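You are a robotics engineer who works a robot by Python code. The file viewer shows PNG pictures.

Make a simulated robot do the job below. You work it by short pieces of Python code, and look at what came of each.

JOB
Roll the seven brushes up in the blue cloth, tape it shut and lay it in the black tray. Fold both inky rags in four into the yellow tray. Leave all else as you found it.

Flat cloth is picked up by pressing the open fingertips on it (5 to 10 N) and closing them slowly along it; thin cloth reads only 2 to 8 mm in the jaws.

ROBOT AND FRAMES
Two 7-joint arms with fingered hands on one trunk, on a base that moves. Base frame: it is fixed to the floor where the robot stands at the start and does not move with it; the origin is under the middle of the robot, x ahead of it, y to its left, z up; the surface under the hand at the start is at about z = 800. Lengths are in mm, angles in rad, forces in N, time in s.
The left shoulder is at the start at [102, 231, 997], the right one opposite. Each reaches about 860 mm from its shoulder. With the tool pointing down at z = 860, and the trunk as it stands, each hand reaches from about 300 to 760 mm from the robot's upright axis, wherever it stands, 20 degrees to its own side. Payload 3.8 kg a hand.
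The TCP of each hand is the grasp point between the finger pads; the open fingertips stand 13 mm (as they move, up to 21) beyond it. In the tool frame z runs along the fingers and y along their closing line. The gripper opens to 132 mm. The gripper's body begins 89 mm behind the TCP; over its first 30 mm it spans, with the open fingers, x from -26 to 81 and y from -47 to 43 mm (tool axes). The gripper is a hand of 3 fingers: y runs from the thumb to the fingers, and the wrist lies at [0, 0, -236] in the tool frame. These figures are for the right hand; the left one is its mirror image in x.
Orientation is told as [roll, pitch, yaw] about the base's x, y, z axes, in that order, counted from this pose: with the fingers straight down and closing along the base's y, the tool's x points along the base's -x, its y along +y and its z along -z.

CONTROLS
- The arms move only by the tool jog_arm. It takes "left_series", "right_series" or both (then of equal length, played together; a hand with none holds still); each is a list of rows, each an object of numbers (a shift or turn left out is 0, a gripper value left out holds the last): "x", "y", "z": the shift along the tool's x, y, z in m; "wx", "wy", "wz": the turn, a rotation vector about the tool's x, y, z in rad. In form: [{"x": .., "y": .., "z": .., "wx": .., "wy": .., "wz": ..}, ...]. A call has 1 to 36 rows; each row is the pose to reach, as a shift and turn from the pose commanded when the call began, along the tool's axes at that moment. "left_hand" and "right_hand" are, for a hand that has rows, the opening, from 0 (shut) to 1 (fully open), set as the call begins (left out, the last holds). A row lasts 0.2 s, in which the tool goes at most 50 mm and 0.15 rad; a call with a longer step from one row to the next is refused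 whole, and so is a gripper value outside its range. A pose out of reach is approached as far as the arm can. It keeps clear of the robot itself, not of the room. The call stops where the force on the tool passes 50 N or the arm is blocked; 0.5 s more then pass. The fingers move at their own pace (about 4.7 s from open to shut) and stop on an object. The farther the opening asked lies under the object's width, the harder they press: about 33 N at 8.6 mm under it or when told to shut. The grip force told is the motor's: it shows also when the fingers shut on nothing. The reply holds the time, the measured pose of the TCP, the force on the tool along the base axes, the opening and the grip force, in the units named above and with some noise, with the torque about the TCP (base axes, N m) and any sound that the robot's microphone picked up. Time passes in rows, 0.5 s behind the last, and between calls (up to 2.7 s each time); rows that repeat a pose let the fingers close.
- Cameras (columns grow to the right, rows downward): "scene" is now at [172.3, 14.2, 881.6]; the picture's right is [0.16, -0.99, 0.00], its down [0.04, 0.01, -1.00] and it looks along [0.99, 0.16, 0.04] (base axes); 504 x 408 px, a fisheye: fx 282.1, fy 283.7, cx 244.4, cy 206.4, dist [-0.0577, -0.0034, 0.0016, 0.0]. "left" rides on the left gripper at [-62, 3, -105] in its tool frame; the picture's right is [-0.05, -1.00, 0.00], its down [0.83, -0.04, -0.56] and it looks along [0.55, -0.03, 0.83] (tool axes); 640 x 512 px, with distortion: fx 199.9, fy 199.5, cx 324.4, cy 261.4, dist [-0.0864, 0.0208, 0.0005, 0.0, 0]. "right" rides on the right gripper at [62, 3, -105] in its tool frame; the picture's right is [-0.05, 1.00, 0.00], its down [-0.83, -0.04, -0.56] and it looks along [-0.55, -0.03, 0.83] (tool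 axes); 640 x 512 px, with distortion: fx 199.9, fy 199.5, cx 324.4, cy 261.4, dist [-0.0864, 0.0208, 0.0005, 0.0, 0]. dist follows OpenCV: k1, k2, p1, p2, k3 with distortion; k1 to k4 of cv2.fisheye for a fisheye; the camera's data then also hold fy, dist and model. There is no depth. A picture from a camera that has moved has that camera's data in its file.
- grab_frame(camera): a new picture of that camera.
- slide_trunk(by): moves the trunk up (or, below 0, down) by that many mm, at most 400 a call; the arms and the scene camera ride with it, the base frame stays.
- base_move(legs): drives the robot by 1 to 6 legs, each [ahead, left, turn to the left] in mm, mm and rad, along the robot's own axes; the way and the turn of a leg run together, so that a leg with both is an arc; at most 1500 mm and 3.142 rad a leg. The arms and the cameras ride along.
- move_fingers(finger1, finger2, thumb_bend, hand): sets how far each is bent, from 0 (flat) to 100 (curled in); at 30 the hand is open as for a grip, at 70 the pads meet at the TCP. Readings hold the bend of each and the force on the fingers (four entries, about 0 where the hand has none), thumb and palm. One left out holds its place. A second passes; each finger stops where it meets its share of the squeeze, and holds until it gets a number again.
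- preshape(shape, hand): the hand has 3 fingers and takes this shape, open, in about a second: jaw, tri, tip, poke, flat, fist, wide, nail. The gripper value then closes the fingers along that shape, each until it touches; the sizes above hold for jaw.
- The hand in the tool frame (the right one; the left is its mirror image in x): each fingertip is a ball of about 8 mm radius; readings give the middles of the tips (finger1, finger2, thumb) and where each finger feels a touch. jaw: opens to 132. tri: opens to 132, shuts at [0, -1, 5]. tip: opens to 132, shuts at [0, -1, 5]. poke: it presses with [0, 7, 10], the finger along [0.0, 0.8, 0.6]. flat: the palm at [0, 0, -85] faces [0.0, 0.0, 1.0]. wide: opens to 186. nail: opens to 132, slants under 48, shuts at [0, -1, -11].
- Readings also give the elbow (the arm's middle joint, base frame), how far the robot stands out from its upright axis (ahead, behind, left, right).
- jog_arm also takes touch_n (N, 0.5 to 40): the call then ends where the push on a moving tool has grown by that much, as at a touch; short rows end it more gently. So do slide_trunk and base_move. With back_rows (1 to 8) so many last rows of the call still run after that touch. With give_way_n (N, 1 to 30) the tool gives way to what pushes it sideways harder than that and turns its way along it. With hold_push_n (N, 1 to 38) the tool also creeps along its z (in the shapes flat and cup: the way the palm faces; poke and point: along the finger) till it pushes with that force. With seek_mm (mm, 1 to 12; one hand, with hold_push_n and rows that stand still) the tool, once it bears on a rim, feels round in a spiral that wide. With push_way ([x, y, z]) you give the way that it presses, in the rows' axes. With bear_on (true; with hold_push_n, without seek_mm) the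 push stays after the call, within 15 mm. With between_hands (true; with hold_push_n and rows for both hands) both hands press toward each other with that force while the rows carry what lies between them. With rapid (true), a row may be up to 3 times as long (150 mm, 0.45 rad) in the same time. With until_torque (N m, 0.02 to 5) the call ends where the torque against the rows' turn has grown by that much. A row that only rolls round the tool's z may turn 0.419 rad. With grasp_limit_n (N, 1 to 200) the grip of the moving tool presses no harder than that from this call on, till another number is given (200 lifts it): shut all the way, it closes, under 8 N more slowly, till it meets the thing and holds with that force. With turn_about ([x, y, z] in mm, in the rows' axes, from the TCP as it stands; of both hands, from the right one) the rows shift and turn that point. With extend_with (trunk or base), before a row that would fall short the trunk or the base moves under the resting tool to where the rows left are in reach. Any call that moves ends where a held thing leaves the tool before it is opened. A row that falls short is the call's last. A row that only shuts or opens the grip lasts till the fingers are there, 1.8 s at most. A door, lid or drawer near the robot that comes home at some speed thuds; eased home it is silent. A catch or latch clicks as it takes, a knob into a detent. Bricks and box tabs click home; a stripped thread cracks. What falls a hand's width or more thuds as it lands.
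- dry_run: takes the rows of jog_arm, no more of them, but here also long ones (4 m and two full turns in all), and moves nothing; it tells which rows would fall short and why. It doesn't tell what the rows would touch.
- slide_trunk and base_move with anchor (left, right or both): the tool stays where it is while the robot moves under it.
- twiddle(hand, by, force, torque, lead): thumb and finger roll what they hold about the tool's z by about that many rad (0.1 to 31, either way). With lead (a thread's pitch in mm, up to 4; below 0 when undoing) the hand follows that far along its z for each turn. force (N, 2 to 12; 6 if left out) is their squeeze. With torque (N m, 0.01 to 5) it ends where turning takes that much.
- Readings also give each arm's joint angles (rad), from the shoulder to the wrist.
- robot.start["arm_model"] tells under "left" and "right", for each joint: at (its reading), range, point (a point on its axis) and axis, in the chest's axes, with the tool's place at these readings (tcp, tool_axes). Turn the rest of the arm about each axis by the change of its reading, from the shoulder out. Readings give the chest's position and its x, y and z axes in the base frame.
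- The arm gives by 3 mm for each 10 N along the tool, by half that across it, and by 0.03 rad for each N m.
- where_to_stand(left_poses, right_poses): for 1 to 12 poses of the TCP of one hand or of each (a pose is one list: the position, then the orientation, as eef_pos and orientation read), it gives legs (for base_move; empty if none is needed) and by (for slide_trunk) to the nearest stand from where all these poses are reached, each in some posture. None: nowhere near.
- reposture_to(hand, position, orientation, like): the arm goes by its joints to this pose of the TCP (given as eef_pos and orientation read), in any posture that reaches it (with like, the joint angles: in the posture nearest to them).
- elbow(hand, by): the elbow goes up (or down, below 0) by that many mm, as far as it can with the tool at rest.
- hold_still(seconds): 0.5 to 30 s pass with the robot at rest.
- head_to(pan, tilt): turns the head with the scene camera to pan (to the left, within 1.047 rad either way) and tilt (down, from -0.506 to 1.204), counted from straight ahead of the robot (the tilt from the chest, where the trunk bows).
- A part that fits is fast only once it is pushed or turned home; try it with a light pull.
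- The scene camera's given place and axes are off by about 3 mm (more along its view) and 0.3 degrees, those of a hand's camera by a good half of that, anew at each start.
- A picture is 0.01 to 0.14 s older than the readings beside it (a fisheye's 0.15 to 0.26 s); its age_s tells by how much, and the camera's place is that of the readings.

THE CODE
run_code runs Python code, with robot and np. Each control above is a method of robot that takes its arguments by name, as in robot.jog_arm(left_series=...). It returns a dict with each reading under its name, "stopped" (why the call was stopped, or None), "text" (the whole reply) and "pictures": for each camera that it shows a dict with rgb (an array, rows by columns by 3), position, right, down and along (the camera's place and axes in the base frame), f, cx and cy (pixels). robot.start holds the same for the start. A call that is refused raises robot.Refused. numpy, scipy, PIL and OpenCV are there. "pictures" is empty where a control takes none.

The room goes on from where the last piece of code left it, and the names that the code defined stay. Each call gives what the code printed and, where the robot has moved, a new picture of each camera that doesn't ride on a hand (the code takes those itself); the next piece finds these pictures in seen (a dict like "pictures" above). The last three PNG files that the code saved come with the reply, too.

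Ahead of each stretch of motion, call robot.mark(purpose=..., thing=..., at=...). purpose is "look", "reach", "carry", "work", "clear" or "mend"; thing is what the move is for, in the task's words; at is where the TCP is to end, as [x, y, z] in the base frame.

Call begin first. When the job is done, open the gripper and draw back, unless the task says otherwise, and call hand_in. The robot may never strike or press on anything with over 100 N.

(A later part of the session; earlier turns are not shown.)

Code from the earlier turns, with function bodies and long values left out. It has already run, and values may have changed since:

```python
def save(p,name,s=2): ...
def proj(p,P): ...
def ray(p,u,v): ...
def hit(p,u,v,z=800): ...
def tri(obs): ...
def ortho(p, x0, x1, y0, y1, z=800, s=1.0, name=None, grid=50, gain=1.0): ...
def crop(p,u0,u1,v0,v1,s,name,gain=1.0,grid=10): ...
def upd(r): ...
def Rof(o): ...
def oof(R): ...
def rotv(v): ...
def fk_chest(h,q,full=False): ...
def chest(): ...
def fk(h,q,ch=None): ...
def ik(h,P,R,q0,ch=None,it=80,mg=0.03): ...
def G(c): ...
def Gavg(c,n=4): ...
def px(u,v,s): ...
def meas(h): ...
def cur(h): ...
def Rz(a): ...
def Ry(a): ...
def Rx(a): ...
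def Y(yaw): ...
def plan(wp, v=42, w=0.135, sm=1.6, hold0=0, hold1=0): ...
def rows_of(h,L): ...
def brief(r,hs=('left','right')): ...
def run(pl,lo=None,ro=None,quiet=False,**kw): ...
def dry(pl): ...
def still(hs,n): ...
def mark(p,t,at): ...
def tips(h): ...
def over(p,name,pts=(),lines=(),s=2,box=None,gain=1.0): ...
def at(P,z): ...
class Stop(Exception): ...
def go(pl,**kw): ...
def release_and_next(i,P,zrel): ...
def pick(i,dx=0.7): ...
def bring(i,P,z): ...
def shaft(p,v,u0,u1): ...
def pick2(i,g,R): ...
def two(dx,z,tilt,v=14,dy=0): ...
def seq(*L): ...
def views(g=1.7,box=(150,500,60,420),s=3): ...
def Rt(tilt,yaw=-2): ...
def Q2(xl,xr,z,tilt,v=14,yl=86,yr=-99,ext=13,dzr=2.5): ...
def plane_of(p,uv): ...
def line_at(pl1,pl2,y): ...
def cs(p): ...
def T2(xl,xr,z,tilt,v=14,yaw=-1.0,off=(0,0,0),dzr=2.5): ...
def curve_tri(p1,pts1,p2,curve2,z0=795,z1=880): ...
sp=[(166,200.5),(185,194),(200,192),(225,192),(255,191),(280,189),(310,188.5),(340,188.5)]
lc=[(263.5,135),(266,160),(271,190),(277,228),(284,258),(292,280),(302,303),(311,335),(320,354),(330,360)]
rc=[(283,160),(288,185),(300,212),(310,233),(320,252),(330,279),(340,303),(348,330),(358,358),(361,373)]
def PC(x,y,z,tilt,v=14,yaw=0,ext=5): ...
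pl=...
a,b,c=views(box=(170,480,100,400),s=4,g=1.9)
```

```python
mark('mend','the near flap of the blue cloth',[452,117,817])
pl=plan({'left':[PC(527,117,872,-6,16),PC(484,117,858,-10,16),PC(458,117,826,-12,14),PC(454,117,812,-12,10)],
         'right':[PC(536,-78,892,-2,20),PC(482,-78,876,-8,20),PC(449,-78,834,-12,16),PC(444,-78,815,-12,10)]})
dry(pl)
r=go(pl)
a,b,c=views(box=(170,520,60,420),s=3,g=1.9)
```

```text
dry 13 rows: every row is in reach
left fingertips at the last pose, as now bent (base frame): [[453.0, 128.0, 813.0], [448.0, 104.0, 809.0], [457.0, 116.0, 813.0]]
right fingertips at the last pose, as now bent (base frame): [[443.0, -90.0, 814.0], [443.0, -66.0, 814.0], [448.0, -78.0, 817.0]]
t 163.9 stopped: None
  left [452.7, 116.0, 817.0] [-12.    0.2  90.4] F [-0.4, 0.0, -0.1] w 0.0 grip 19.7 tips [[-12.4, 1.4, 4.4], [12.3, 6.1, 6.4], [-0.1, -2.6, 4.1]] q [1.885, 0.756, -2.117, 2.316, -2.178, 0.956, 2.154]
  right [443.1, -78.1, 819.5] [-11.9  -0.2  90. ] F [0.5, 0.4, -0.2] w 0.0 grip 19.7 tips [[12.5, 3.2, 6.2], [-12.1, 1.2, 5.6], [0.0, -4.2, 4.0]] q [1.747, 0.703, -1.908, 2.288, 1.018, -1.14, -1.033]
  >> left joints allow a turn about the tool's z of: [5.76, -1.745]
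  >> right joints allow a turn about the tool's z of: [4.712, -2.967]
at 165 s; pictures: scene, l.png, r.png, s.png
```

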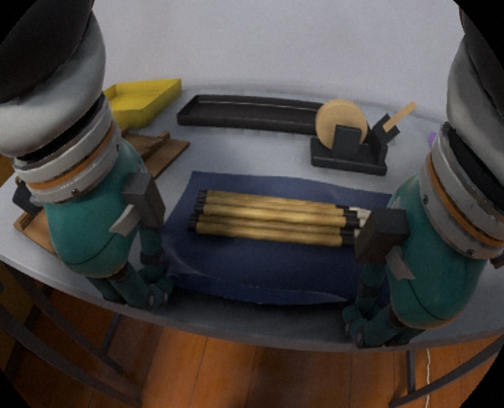

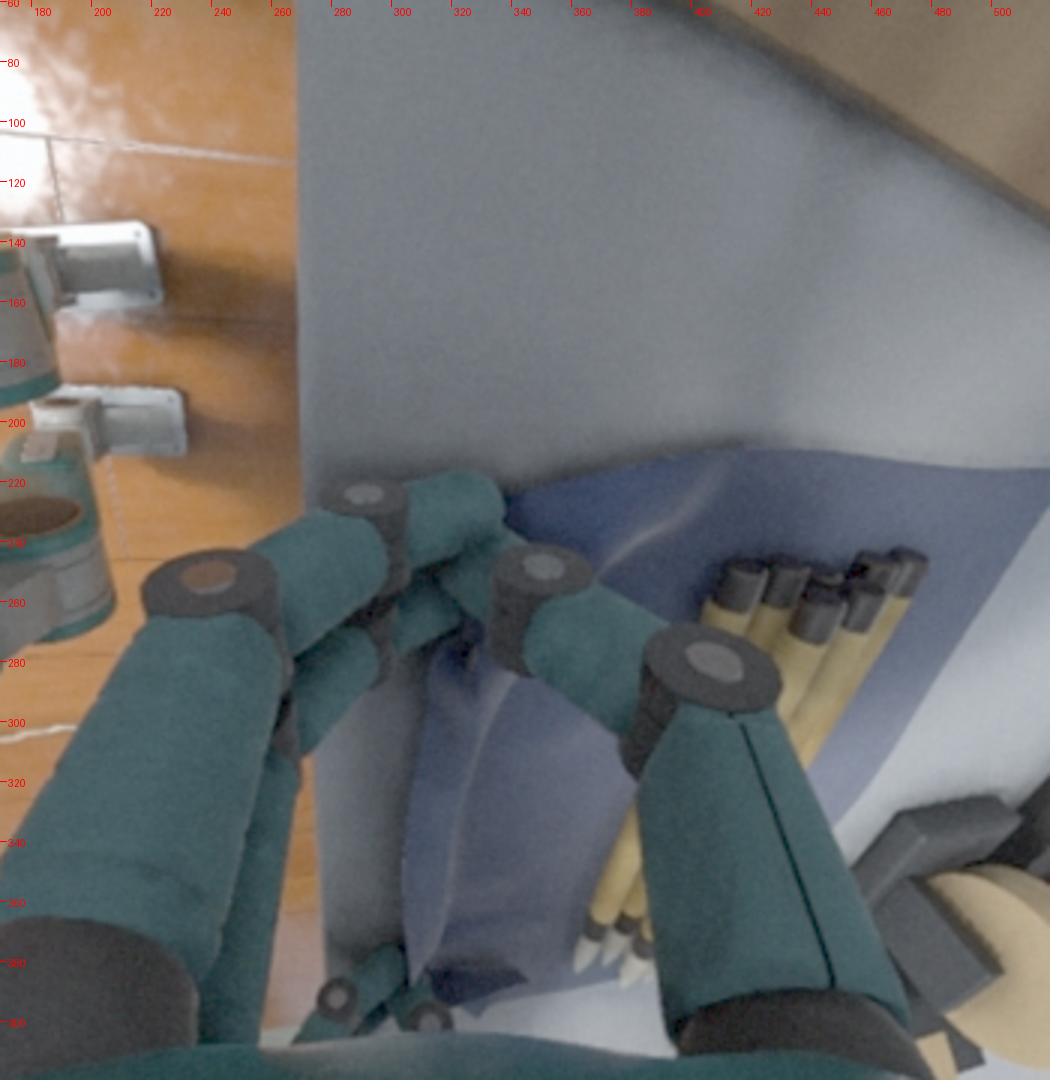

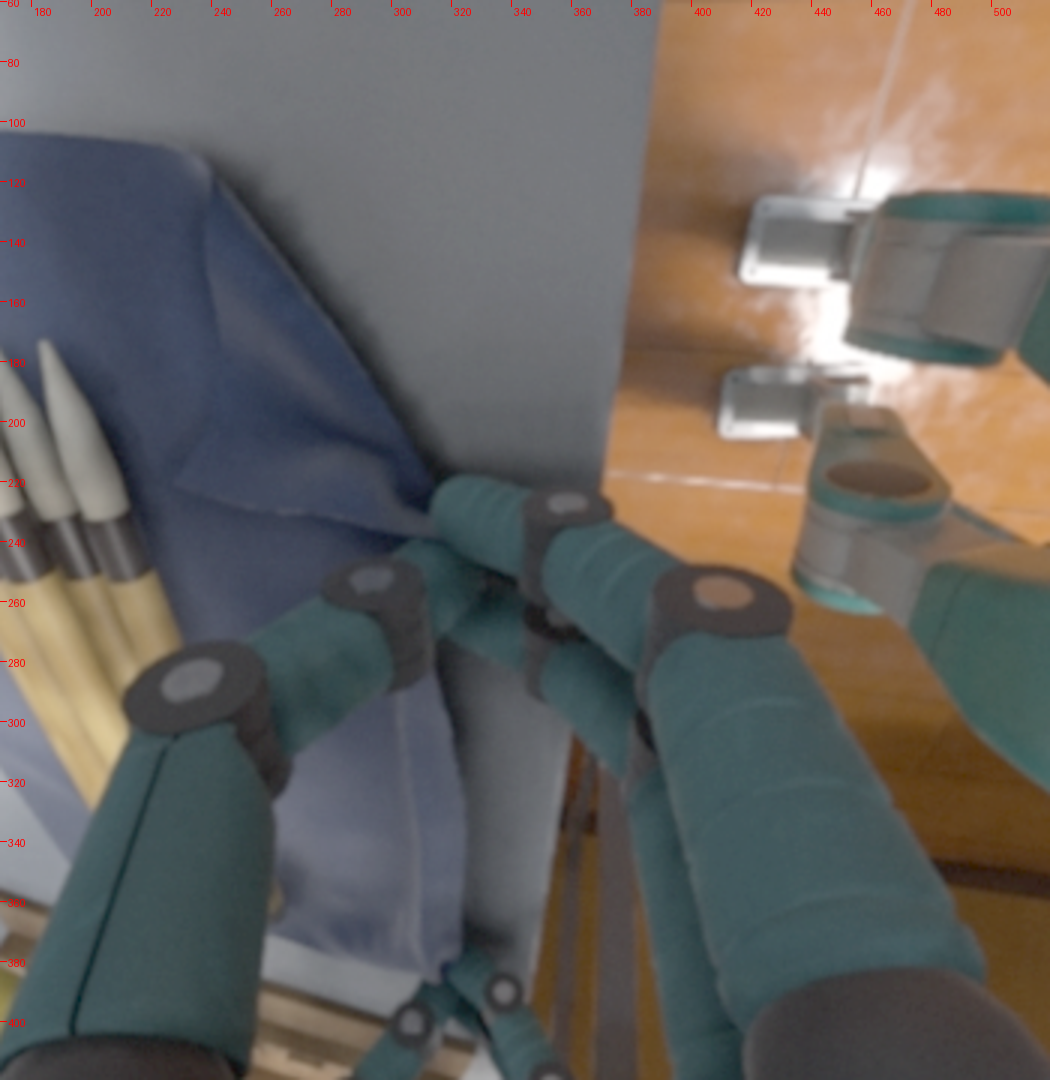

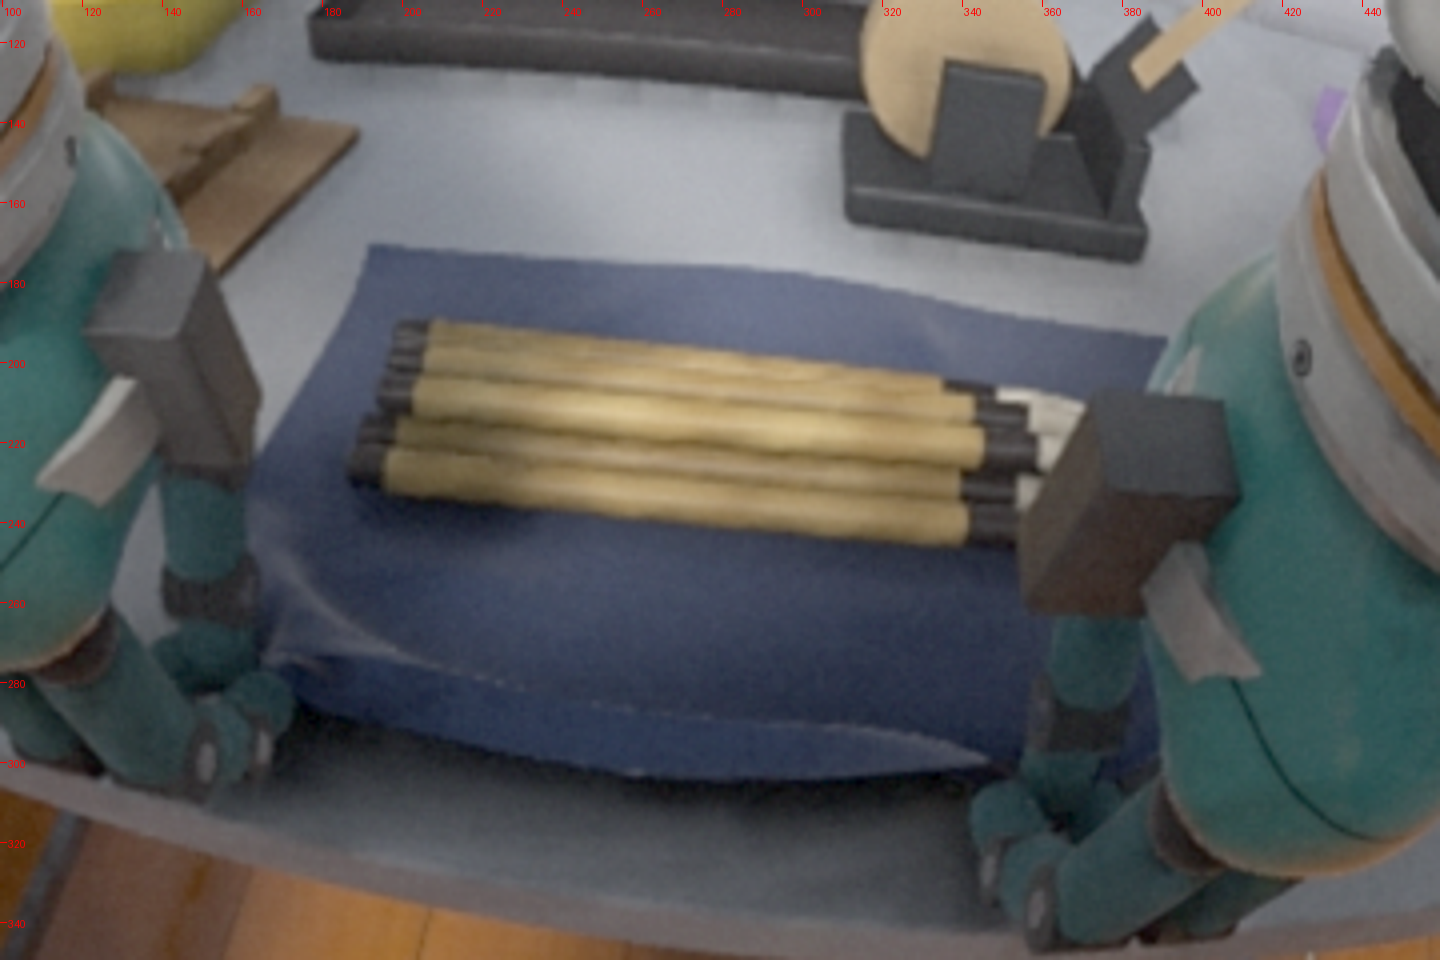

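```python
mark('clear','the near flap of the blue cloth',[445,117,840])
go(plan({'left':[PC(450,117,812,-12,6)],'right':[PC(441,-78,815,-12,6)]},sm=0.5,hold1=1),lo=16,ro=16,quiet=True)
mark('reach','the far edge of the blue cloth',[635,82,845])
pl=plan({'left':[PC(446,117,838,-10,16),PC(520,105,860,0,30),PC(632,84,850,0,30)],
         'right':[PC(436,-78,840,-10,16),PC(520,-90,862,0,30),PC(632,-108,852,0,30)]})
r=go(pl,lo=20,ro=20)
a,b,c=views(box=(170,520,60,420),s=3,g=1.9)
ortho(a,400,690,-20,170,802,4,'l.png',grid=10,gain=1.8);
ortho(b,400,690,-190,0,805,4,'r.png',grid=10,gain=1.8);
ortho(cs(c),400,700,-200,160,801,3.5,'s.png',grid=20,gain=1.8);
```

```text
t 168.9 stopped: None
  left [631.6, 83.9, 855.9] [-0.2  0.1 90.1] F [-0.4, 0.1, 0.0] w 19.8 grip 0.0 tips [[-11.7, 18.5, 4.8], [12.0, 18.0, 4.9], [-0.4, -19.8, 4.6]] q [1.873, 0.651, -1.946, 1.466, -1.25, 0.998, 1.052]
  right [631.8, -108.6, 858.6] [-0.2 -0.2 89.8] F [-0.1, 0.0, 0.1] w 19.6 grip 0.1 tips [[11.9, 18.1, 4.6], [-12.4, 17.8, 4.5], [-0.2, -18.6, 3.9]] q [1.761, 0.749, -1.78, 1.508, 1.752, -1.108, -2.082]
  >> left joints allow a turn about the tool's z of: [4.014, -2.269]
  >> right joints allow a turn about the tool's z of: [5.411, -0.873]
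at 169 s; pictures: scene, l.png, r.png, s.png
```

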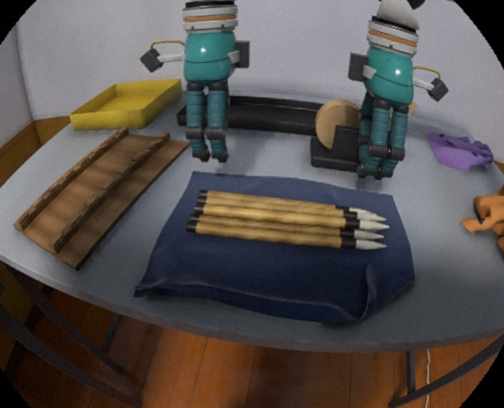

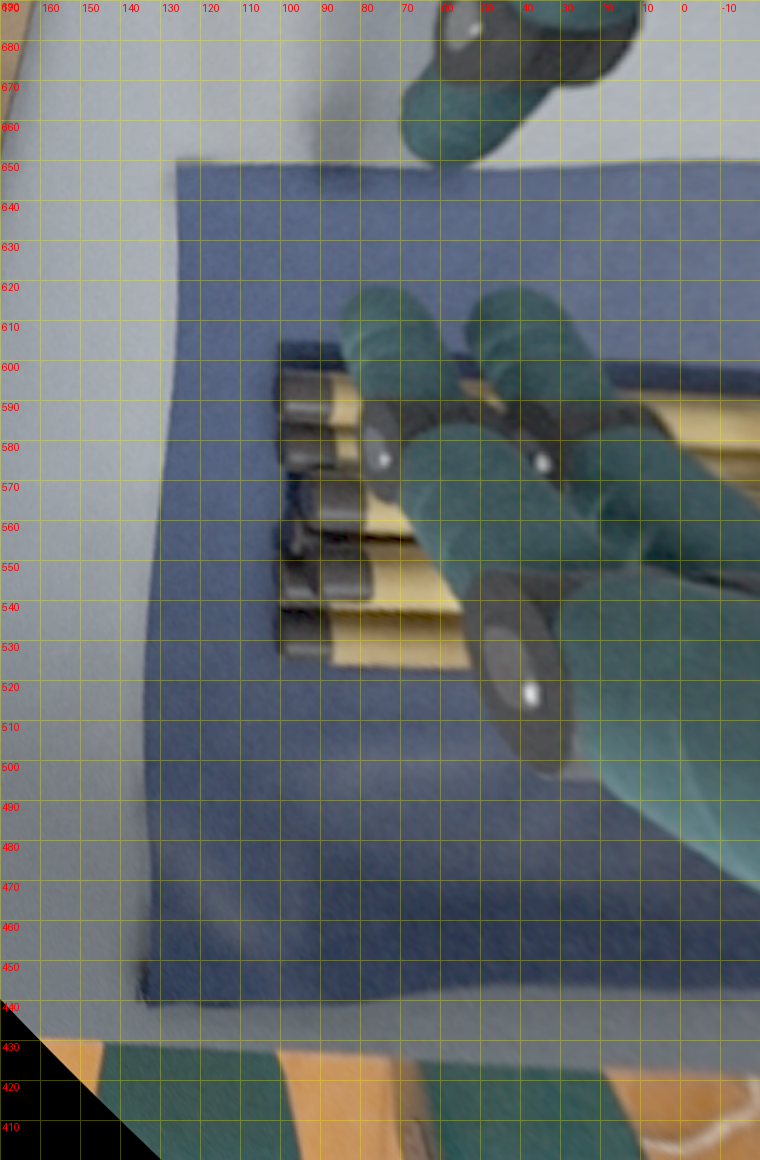

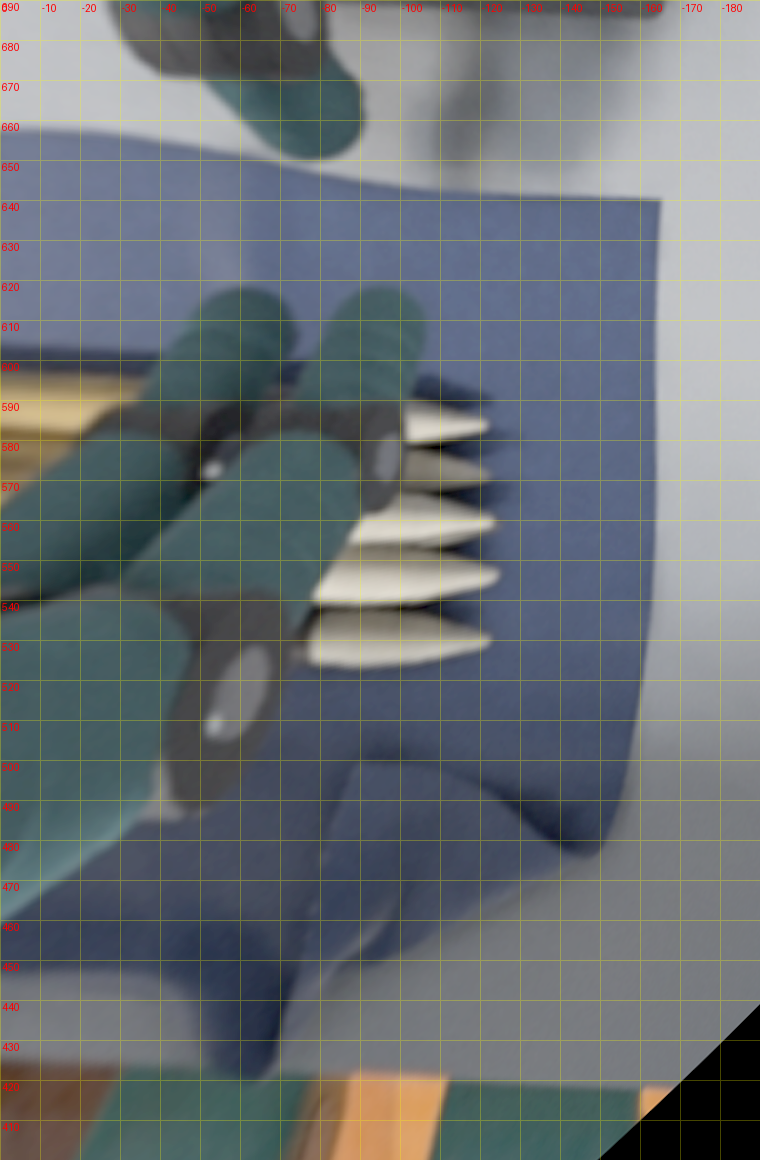

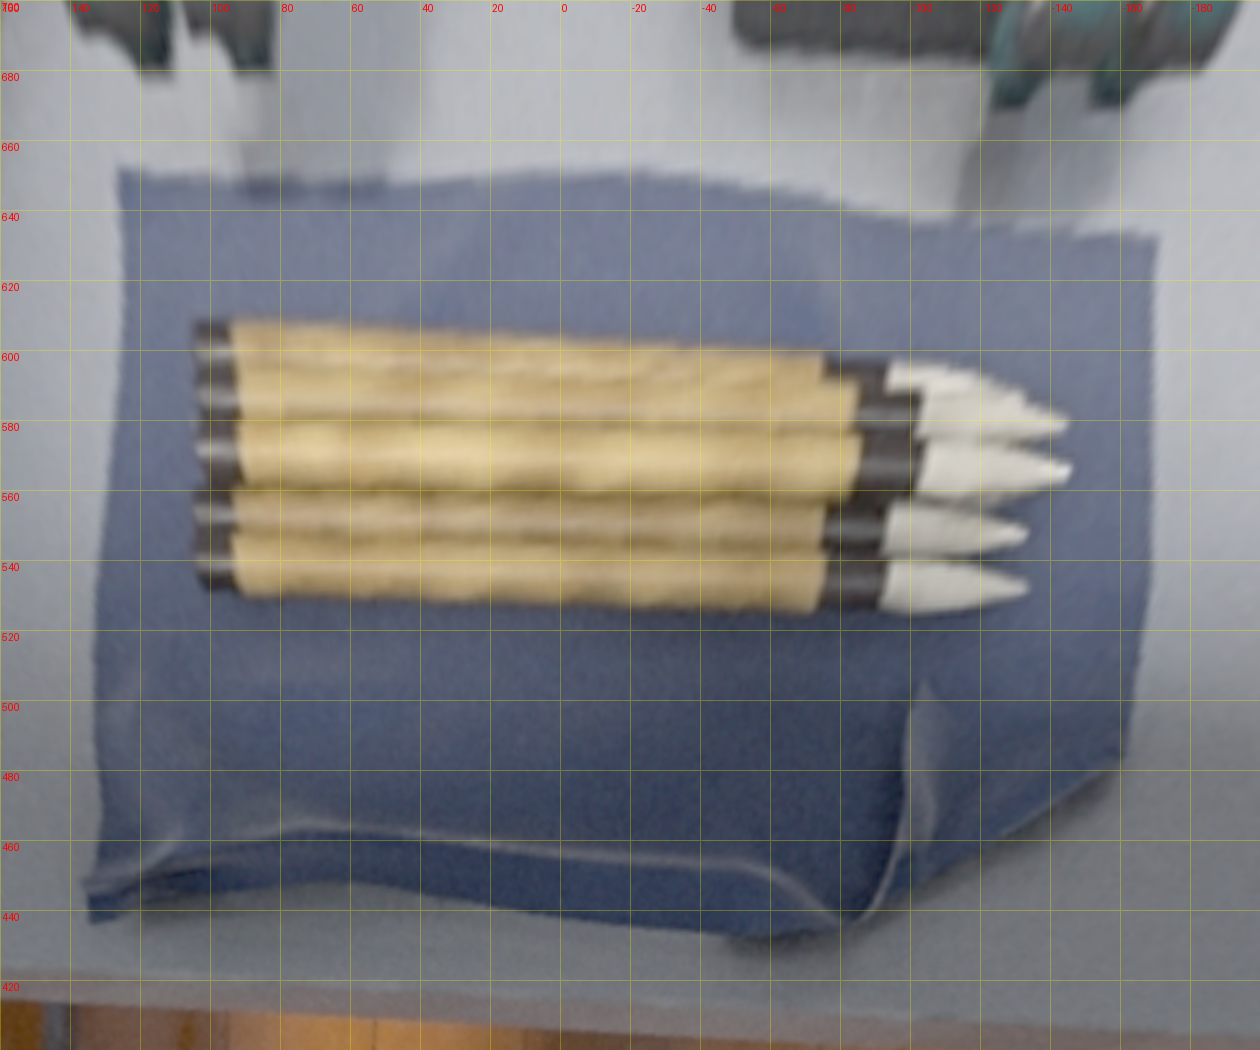

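```python
FL=np.array([638.,84,0]); FR=np.array([631.,-104,0]); Rf=Rt(0,-1.5)
mark('reach','the far edge of the blue cloth',at(FL,813))
go(plan({'left':[(at(FL,835),Rf,14),(at(FL,815),Rf,14)],'right':[(at(FR,838),Rf,14),(at(FR,817.5),Rf,14)]},sm=1),lo=15,ro=15,quiet=True)
r=run(still(['left','right'],3),hold_push_n=6)
mark('work','pinch the far edge of the blue cloth',at(FL,813))
r=run(still(['left','right'],4),lo=0,ro=0,hold_push_n=6,grasp_limit_n=20)
a,b,c=views(box=(190,450,130,400),s=4,g=1.9)
```

```text
t 171.3 stopped: None
  left [637.3, 84.0, 812.5] [-0.3  0.1 88.8] F [-1.1, 1.0, 9.6] w 15.4 grip 0.1 tips [[-12.4, 15.5, 5.3], [12.7, 14.7, 5.7], [0.5, -17.1, 4.0]] q [1.785, 0.592, -1.957, 1.374, -1.283, 0.956, 1.005]
  right [631.5, -104.0, 816.4] [-0.3 -0.2 88.5] F [-0.9, -0.6, 7.4] w 16.1 grip 0.2 tips [[12.3, 14.9, 5.1], [-12.3, 14.4, 5.4], [-0.1, -16.2, 4.2]] q [1.684, 0.689, -1.792, 1.447, 1.7, -1.059, -2.054]
  >> left_mean force: [-0.91, 0.18, 4.3]
  >> left_touch: [-, -, [-1.1, -19.5, 15.3]]
  >> right_mean force: [-0.37, -0.18, 4.04]
  >> right_touch: [-, -, [1.8, -18.1, 14.2]]
  >> left joints allow a turn about the tool's z of: [4.014, -2.269]
  >> right joints allow a turn about the tool's z of: [5.411, -0.873]
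t 174.2 stopped: None
  left [638.5, 83.5, 811.9] [-0.4  0.1 88.8] F [-0.8, -0.1, 6.4] w 0.0 grip 19.9 tips [[-12.4, 0.8, 4.3], [11.6, -1.2, 3.7], [0.3, 0.0, 2.8]] q [1.787, 0.59, -1.957, 1.374, -1.286, 0.955, 1.009]
  right [631.6, -103.5, 817.1] [-0.5 -0.3 88.5] F [0.4, 1.2, 5.9] w 0.0 grip 20.3 tips [[12.4, -1.4, 3.8], [-11.9, 3.4, 6.2], [0.4, -4.0, 5.5]] q [1.688, 0.695, -1.791, 1.454, 1.696, -1.058, -2.051]
  >> left_mean force: [-0.71, -0.25, 6.13]
  >> right_mean force: [-0.17, 1.24, 6.61]
  >> left joints allow a turn about the tool's z of: [4.014, -2.269]
  >> right joints allow a turn about the tool's z of: [5.411, -0.873]
at 175 s; pictures: scene, l.png, r.png, s.png
```

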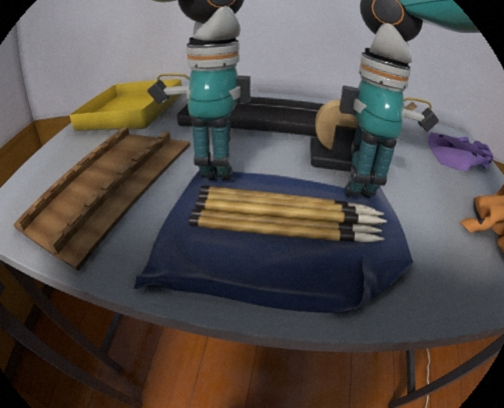

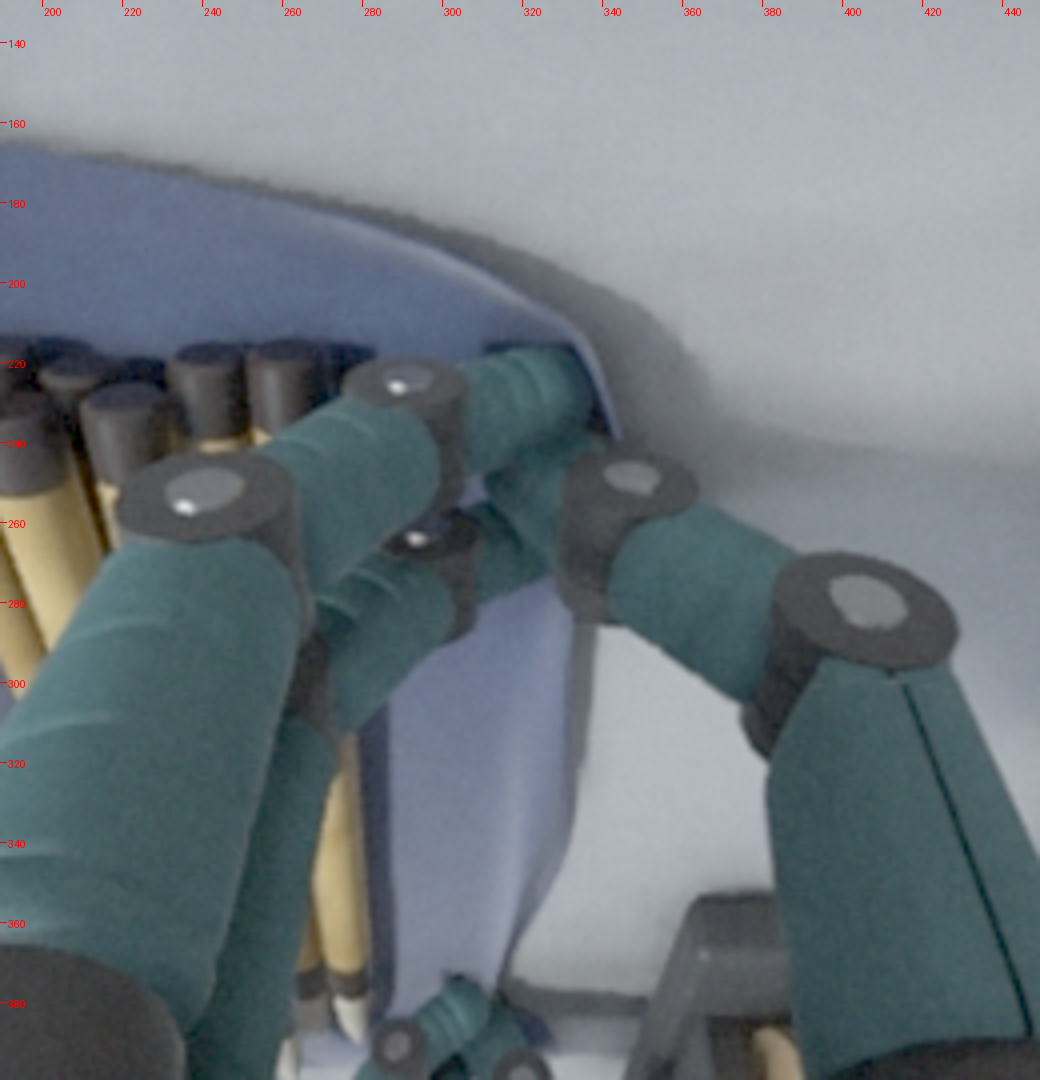

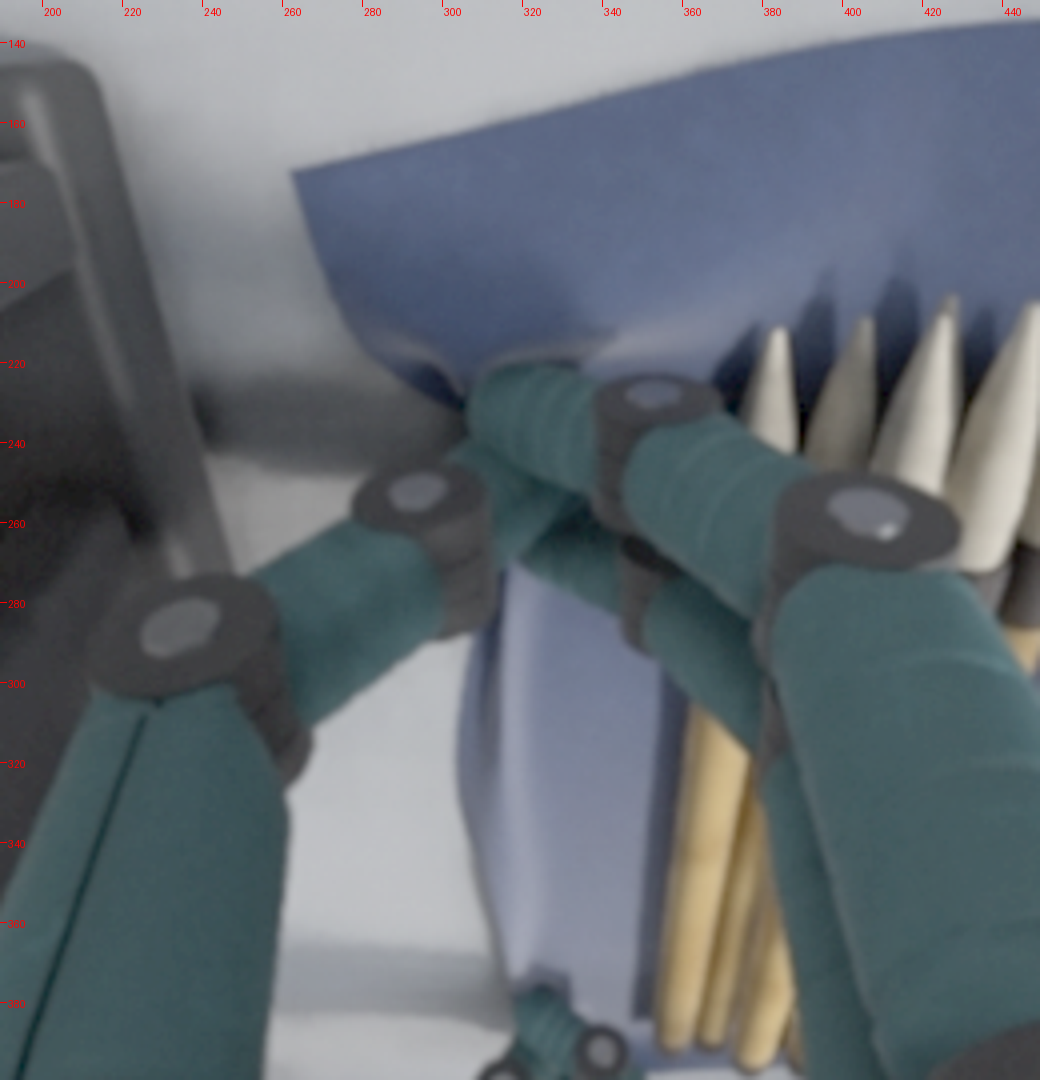

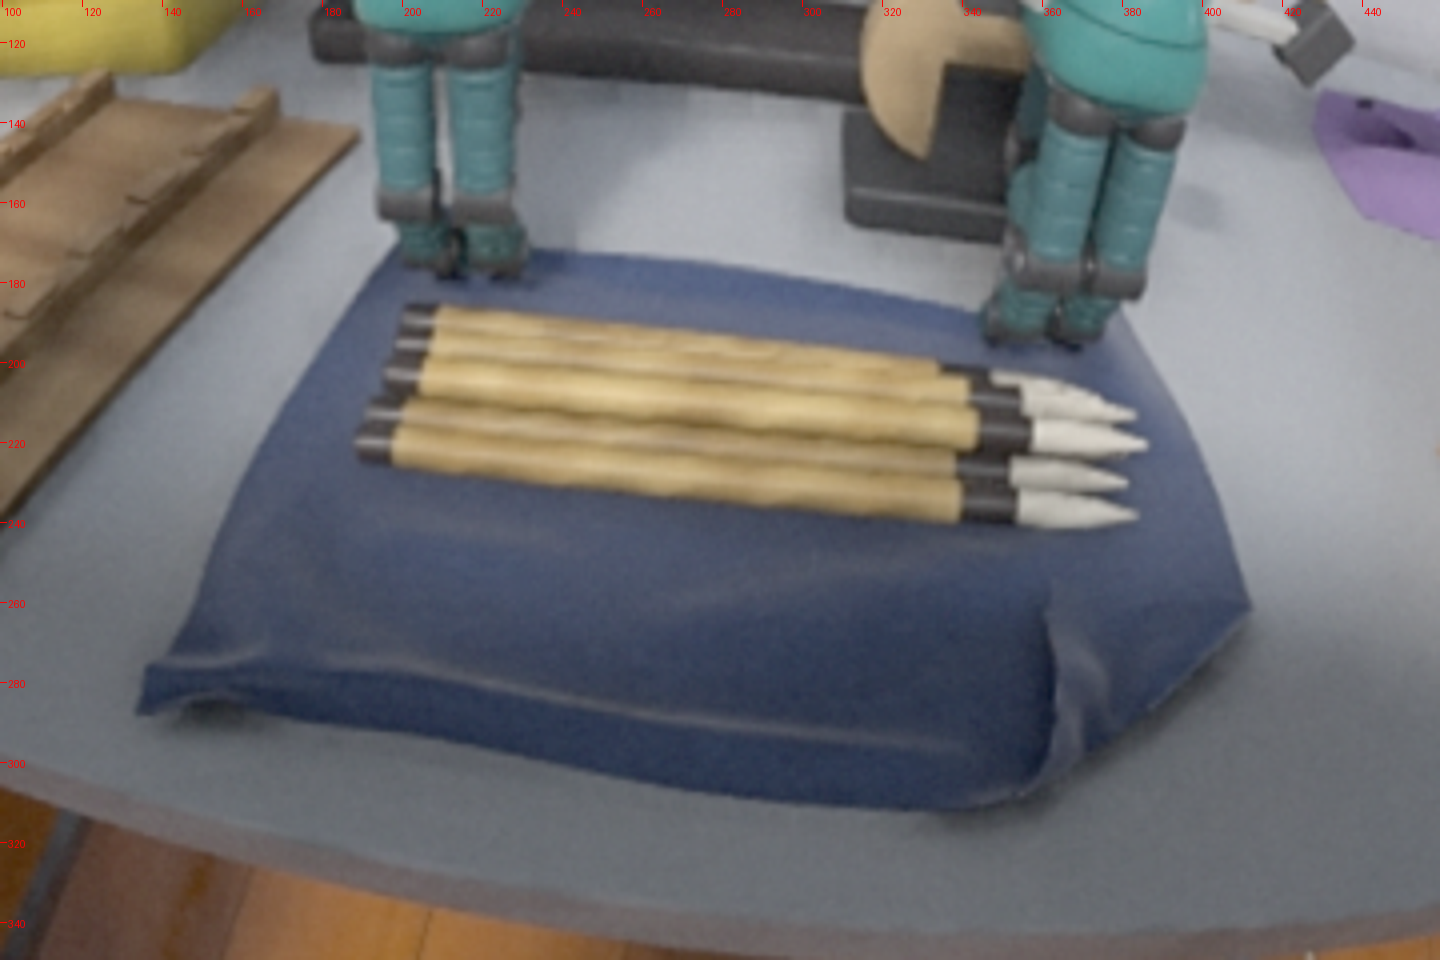

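```python
def Q3(xl,z,tilt,v=10,dx=-6.5,yl=83,yr=-103,ext=12,yaw=-1.5):
    R=Rt(tilt,yaw)
    return {'left':(np.array([xl,yl,z])-ext*R[:,2],R,v),'right':(np.array([xl+dx,yr,z+3])-ext*R[:,2],R,v)}
mark('work','roll the brushes up in the blue cloth',[618,83,846])
r=go(plan(seq(Q3(634,815,0),Q3(617,834,-2)),sm=1.2))
a,b,c=views(box=(170,480,100,400),s=4,g=1.9)
```

```text
t 177.1 stopped: None
  left [616.3, 83.6, 843.8] [-1.8 -0.2 88.4] F [-0.2, -0.3, -0.1] w 0.0 grip 3.3 tips [[-11.9, 3.1, 4.4], [12.0, 0.6, 4.0], [0.0, -1.7, 2.3]] q [1.876, 0.661, -1.972, 1.559, -1.332, 0.942, 1.127]
  right [609.6, -103.9, 846.4] [-1.7  0.  88.5] F [0.2, 0.2, -0.2] w 0.0 grip 19.8 tips [[12.1, -2.5, 3.9], [-11.9, -3.2, 2.9], [-0.2, -0.2, 3.3]] q [1.747, 0.764, -1.787, 1.621, 1.656, -1.075, -1.936]
  >> left joints allow a turn about the tool's z of: [4.014, -2.269]
  >> right joints allow a turn about the tool's z of: [5.411, -1.047]
at 177 s; pictures: scene, l.png, r.png, s.png
```

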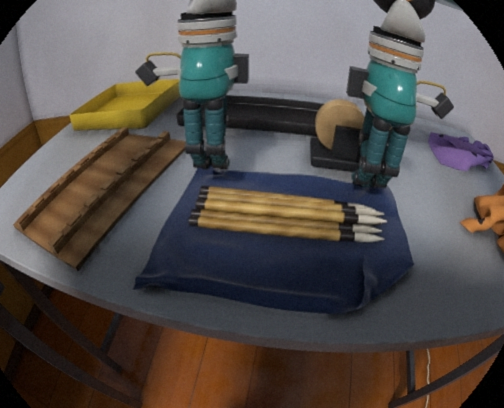

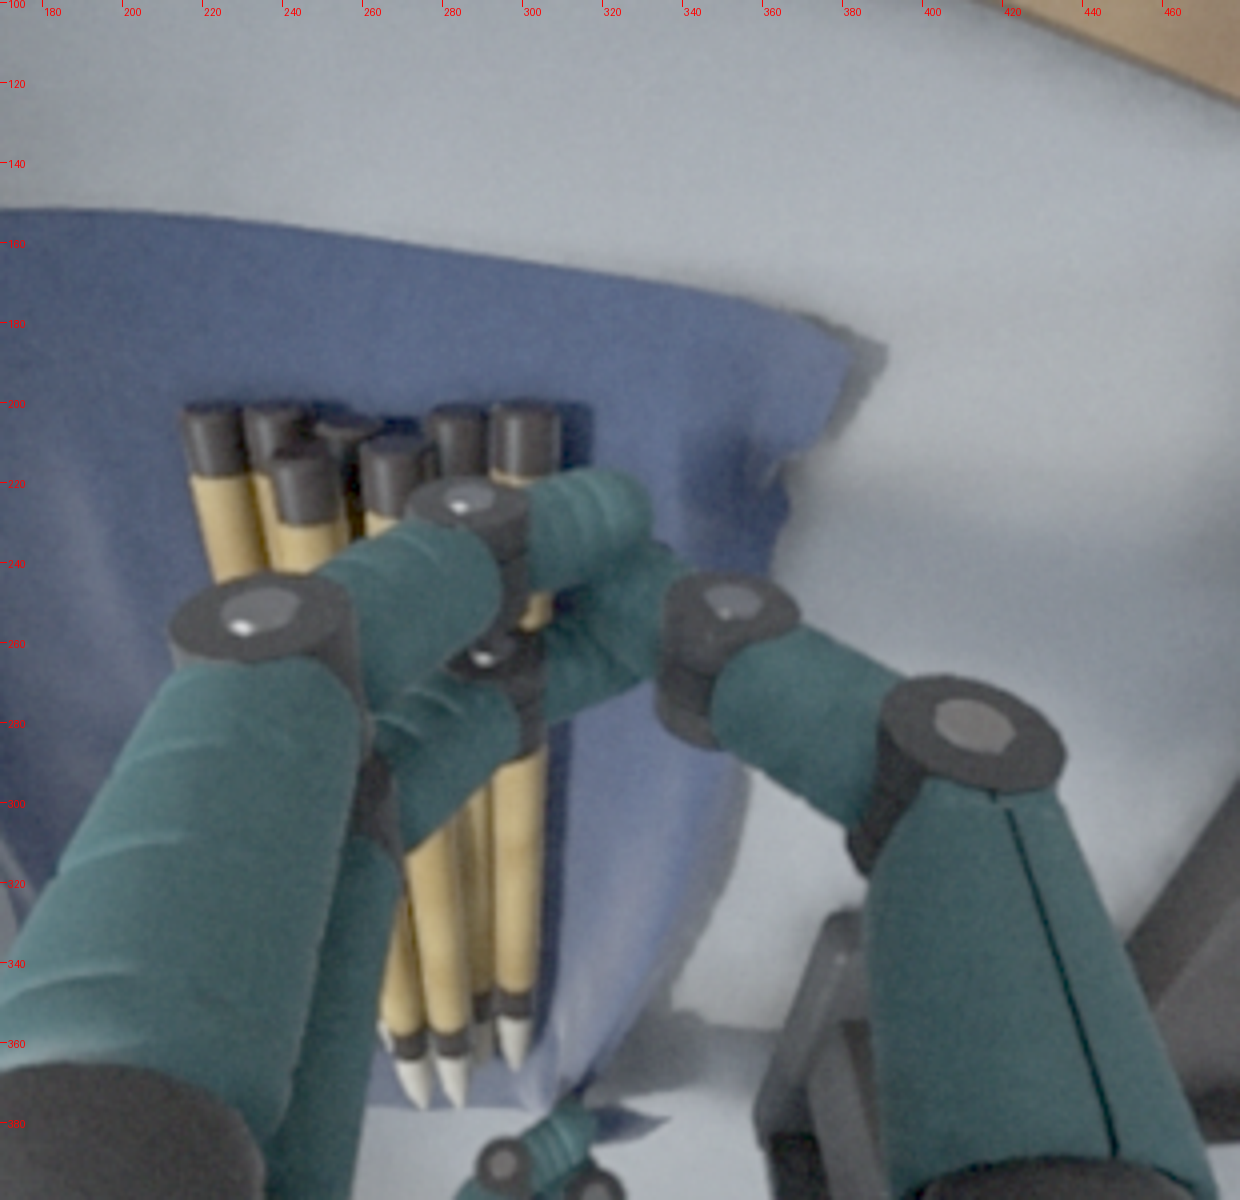

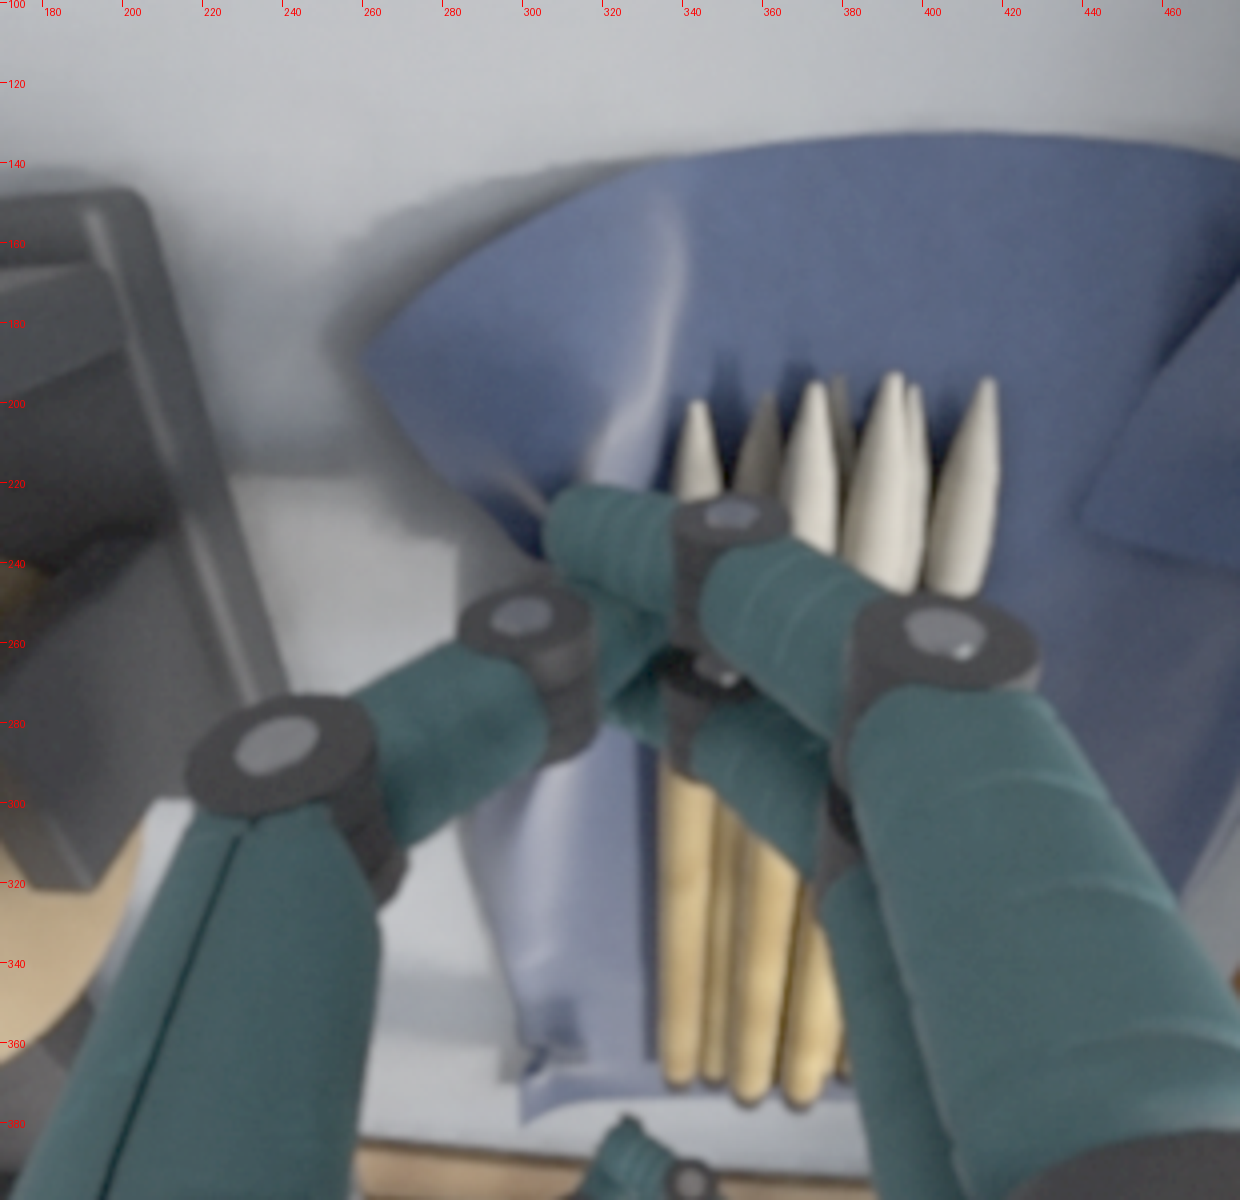

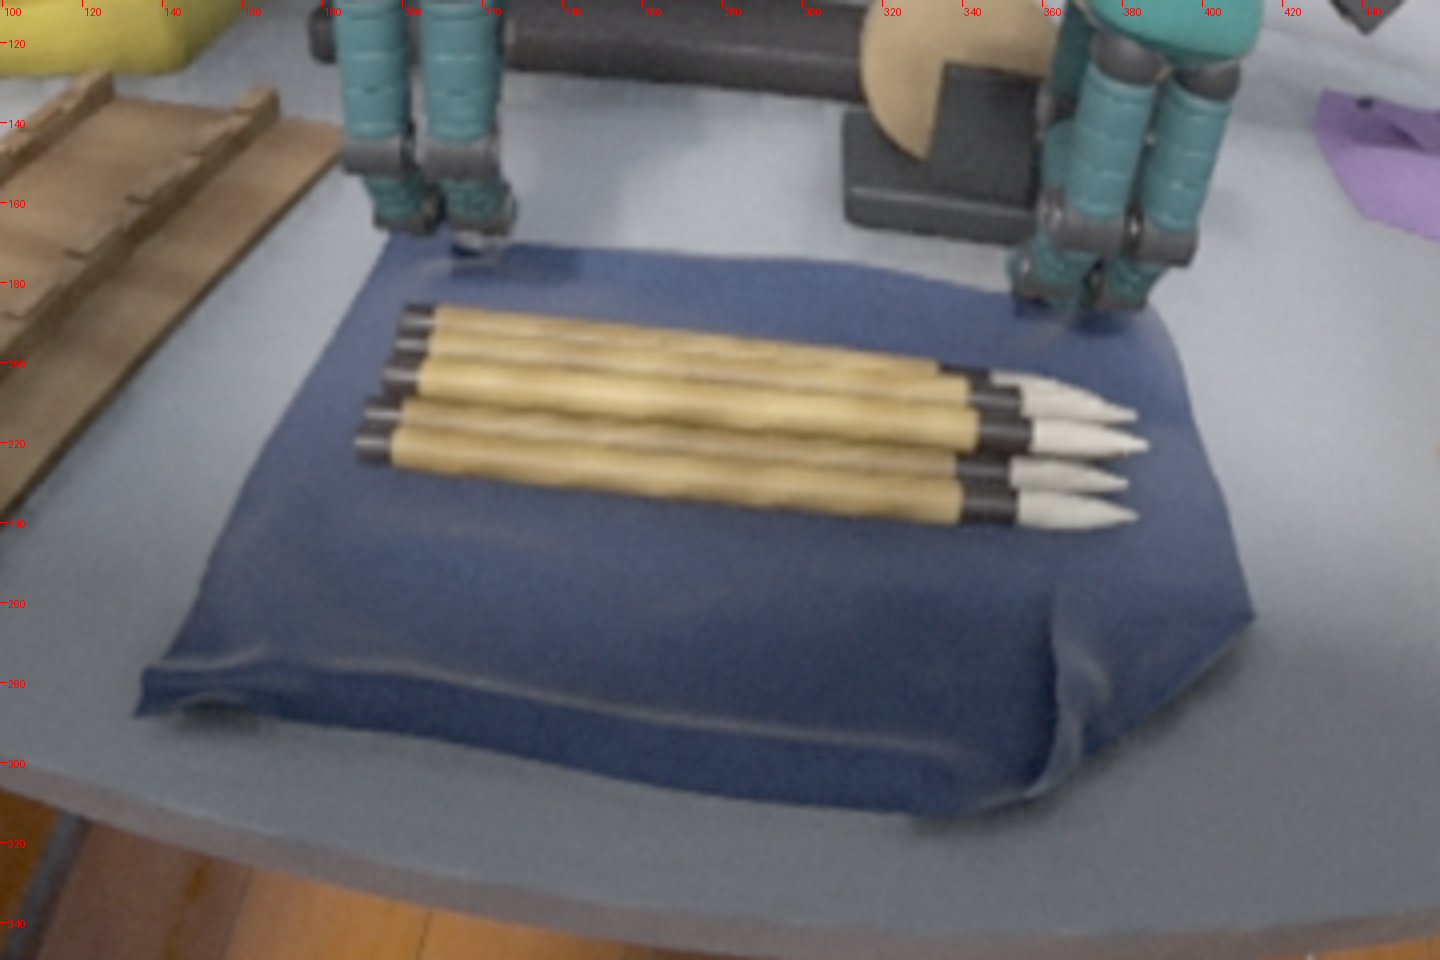

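```python
ortho(a,520,690,-20,170,801,5,'l.png',grid=10,gain=1.8);
ortho(b,520,690,-190,0,804,5,'r.png',grid=10,gain=1.8);
crop(a,270,360,340,410,12,'s.png',1.9)
```

```text
at 177 s; pictures: l.png, r.png, s.png
```

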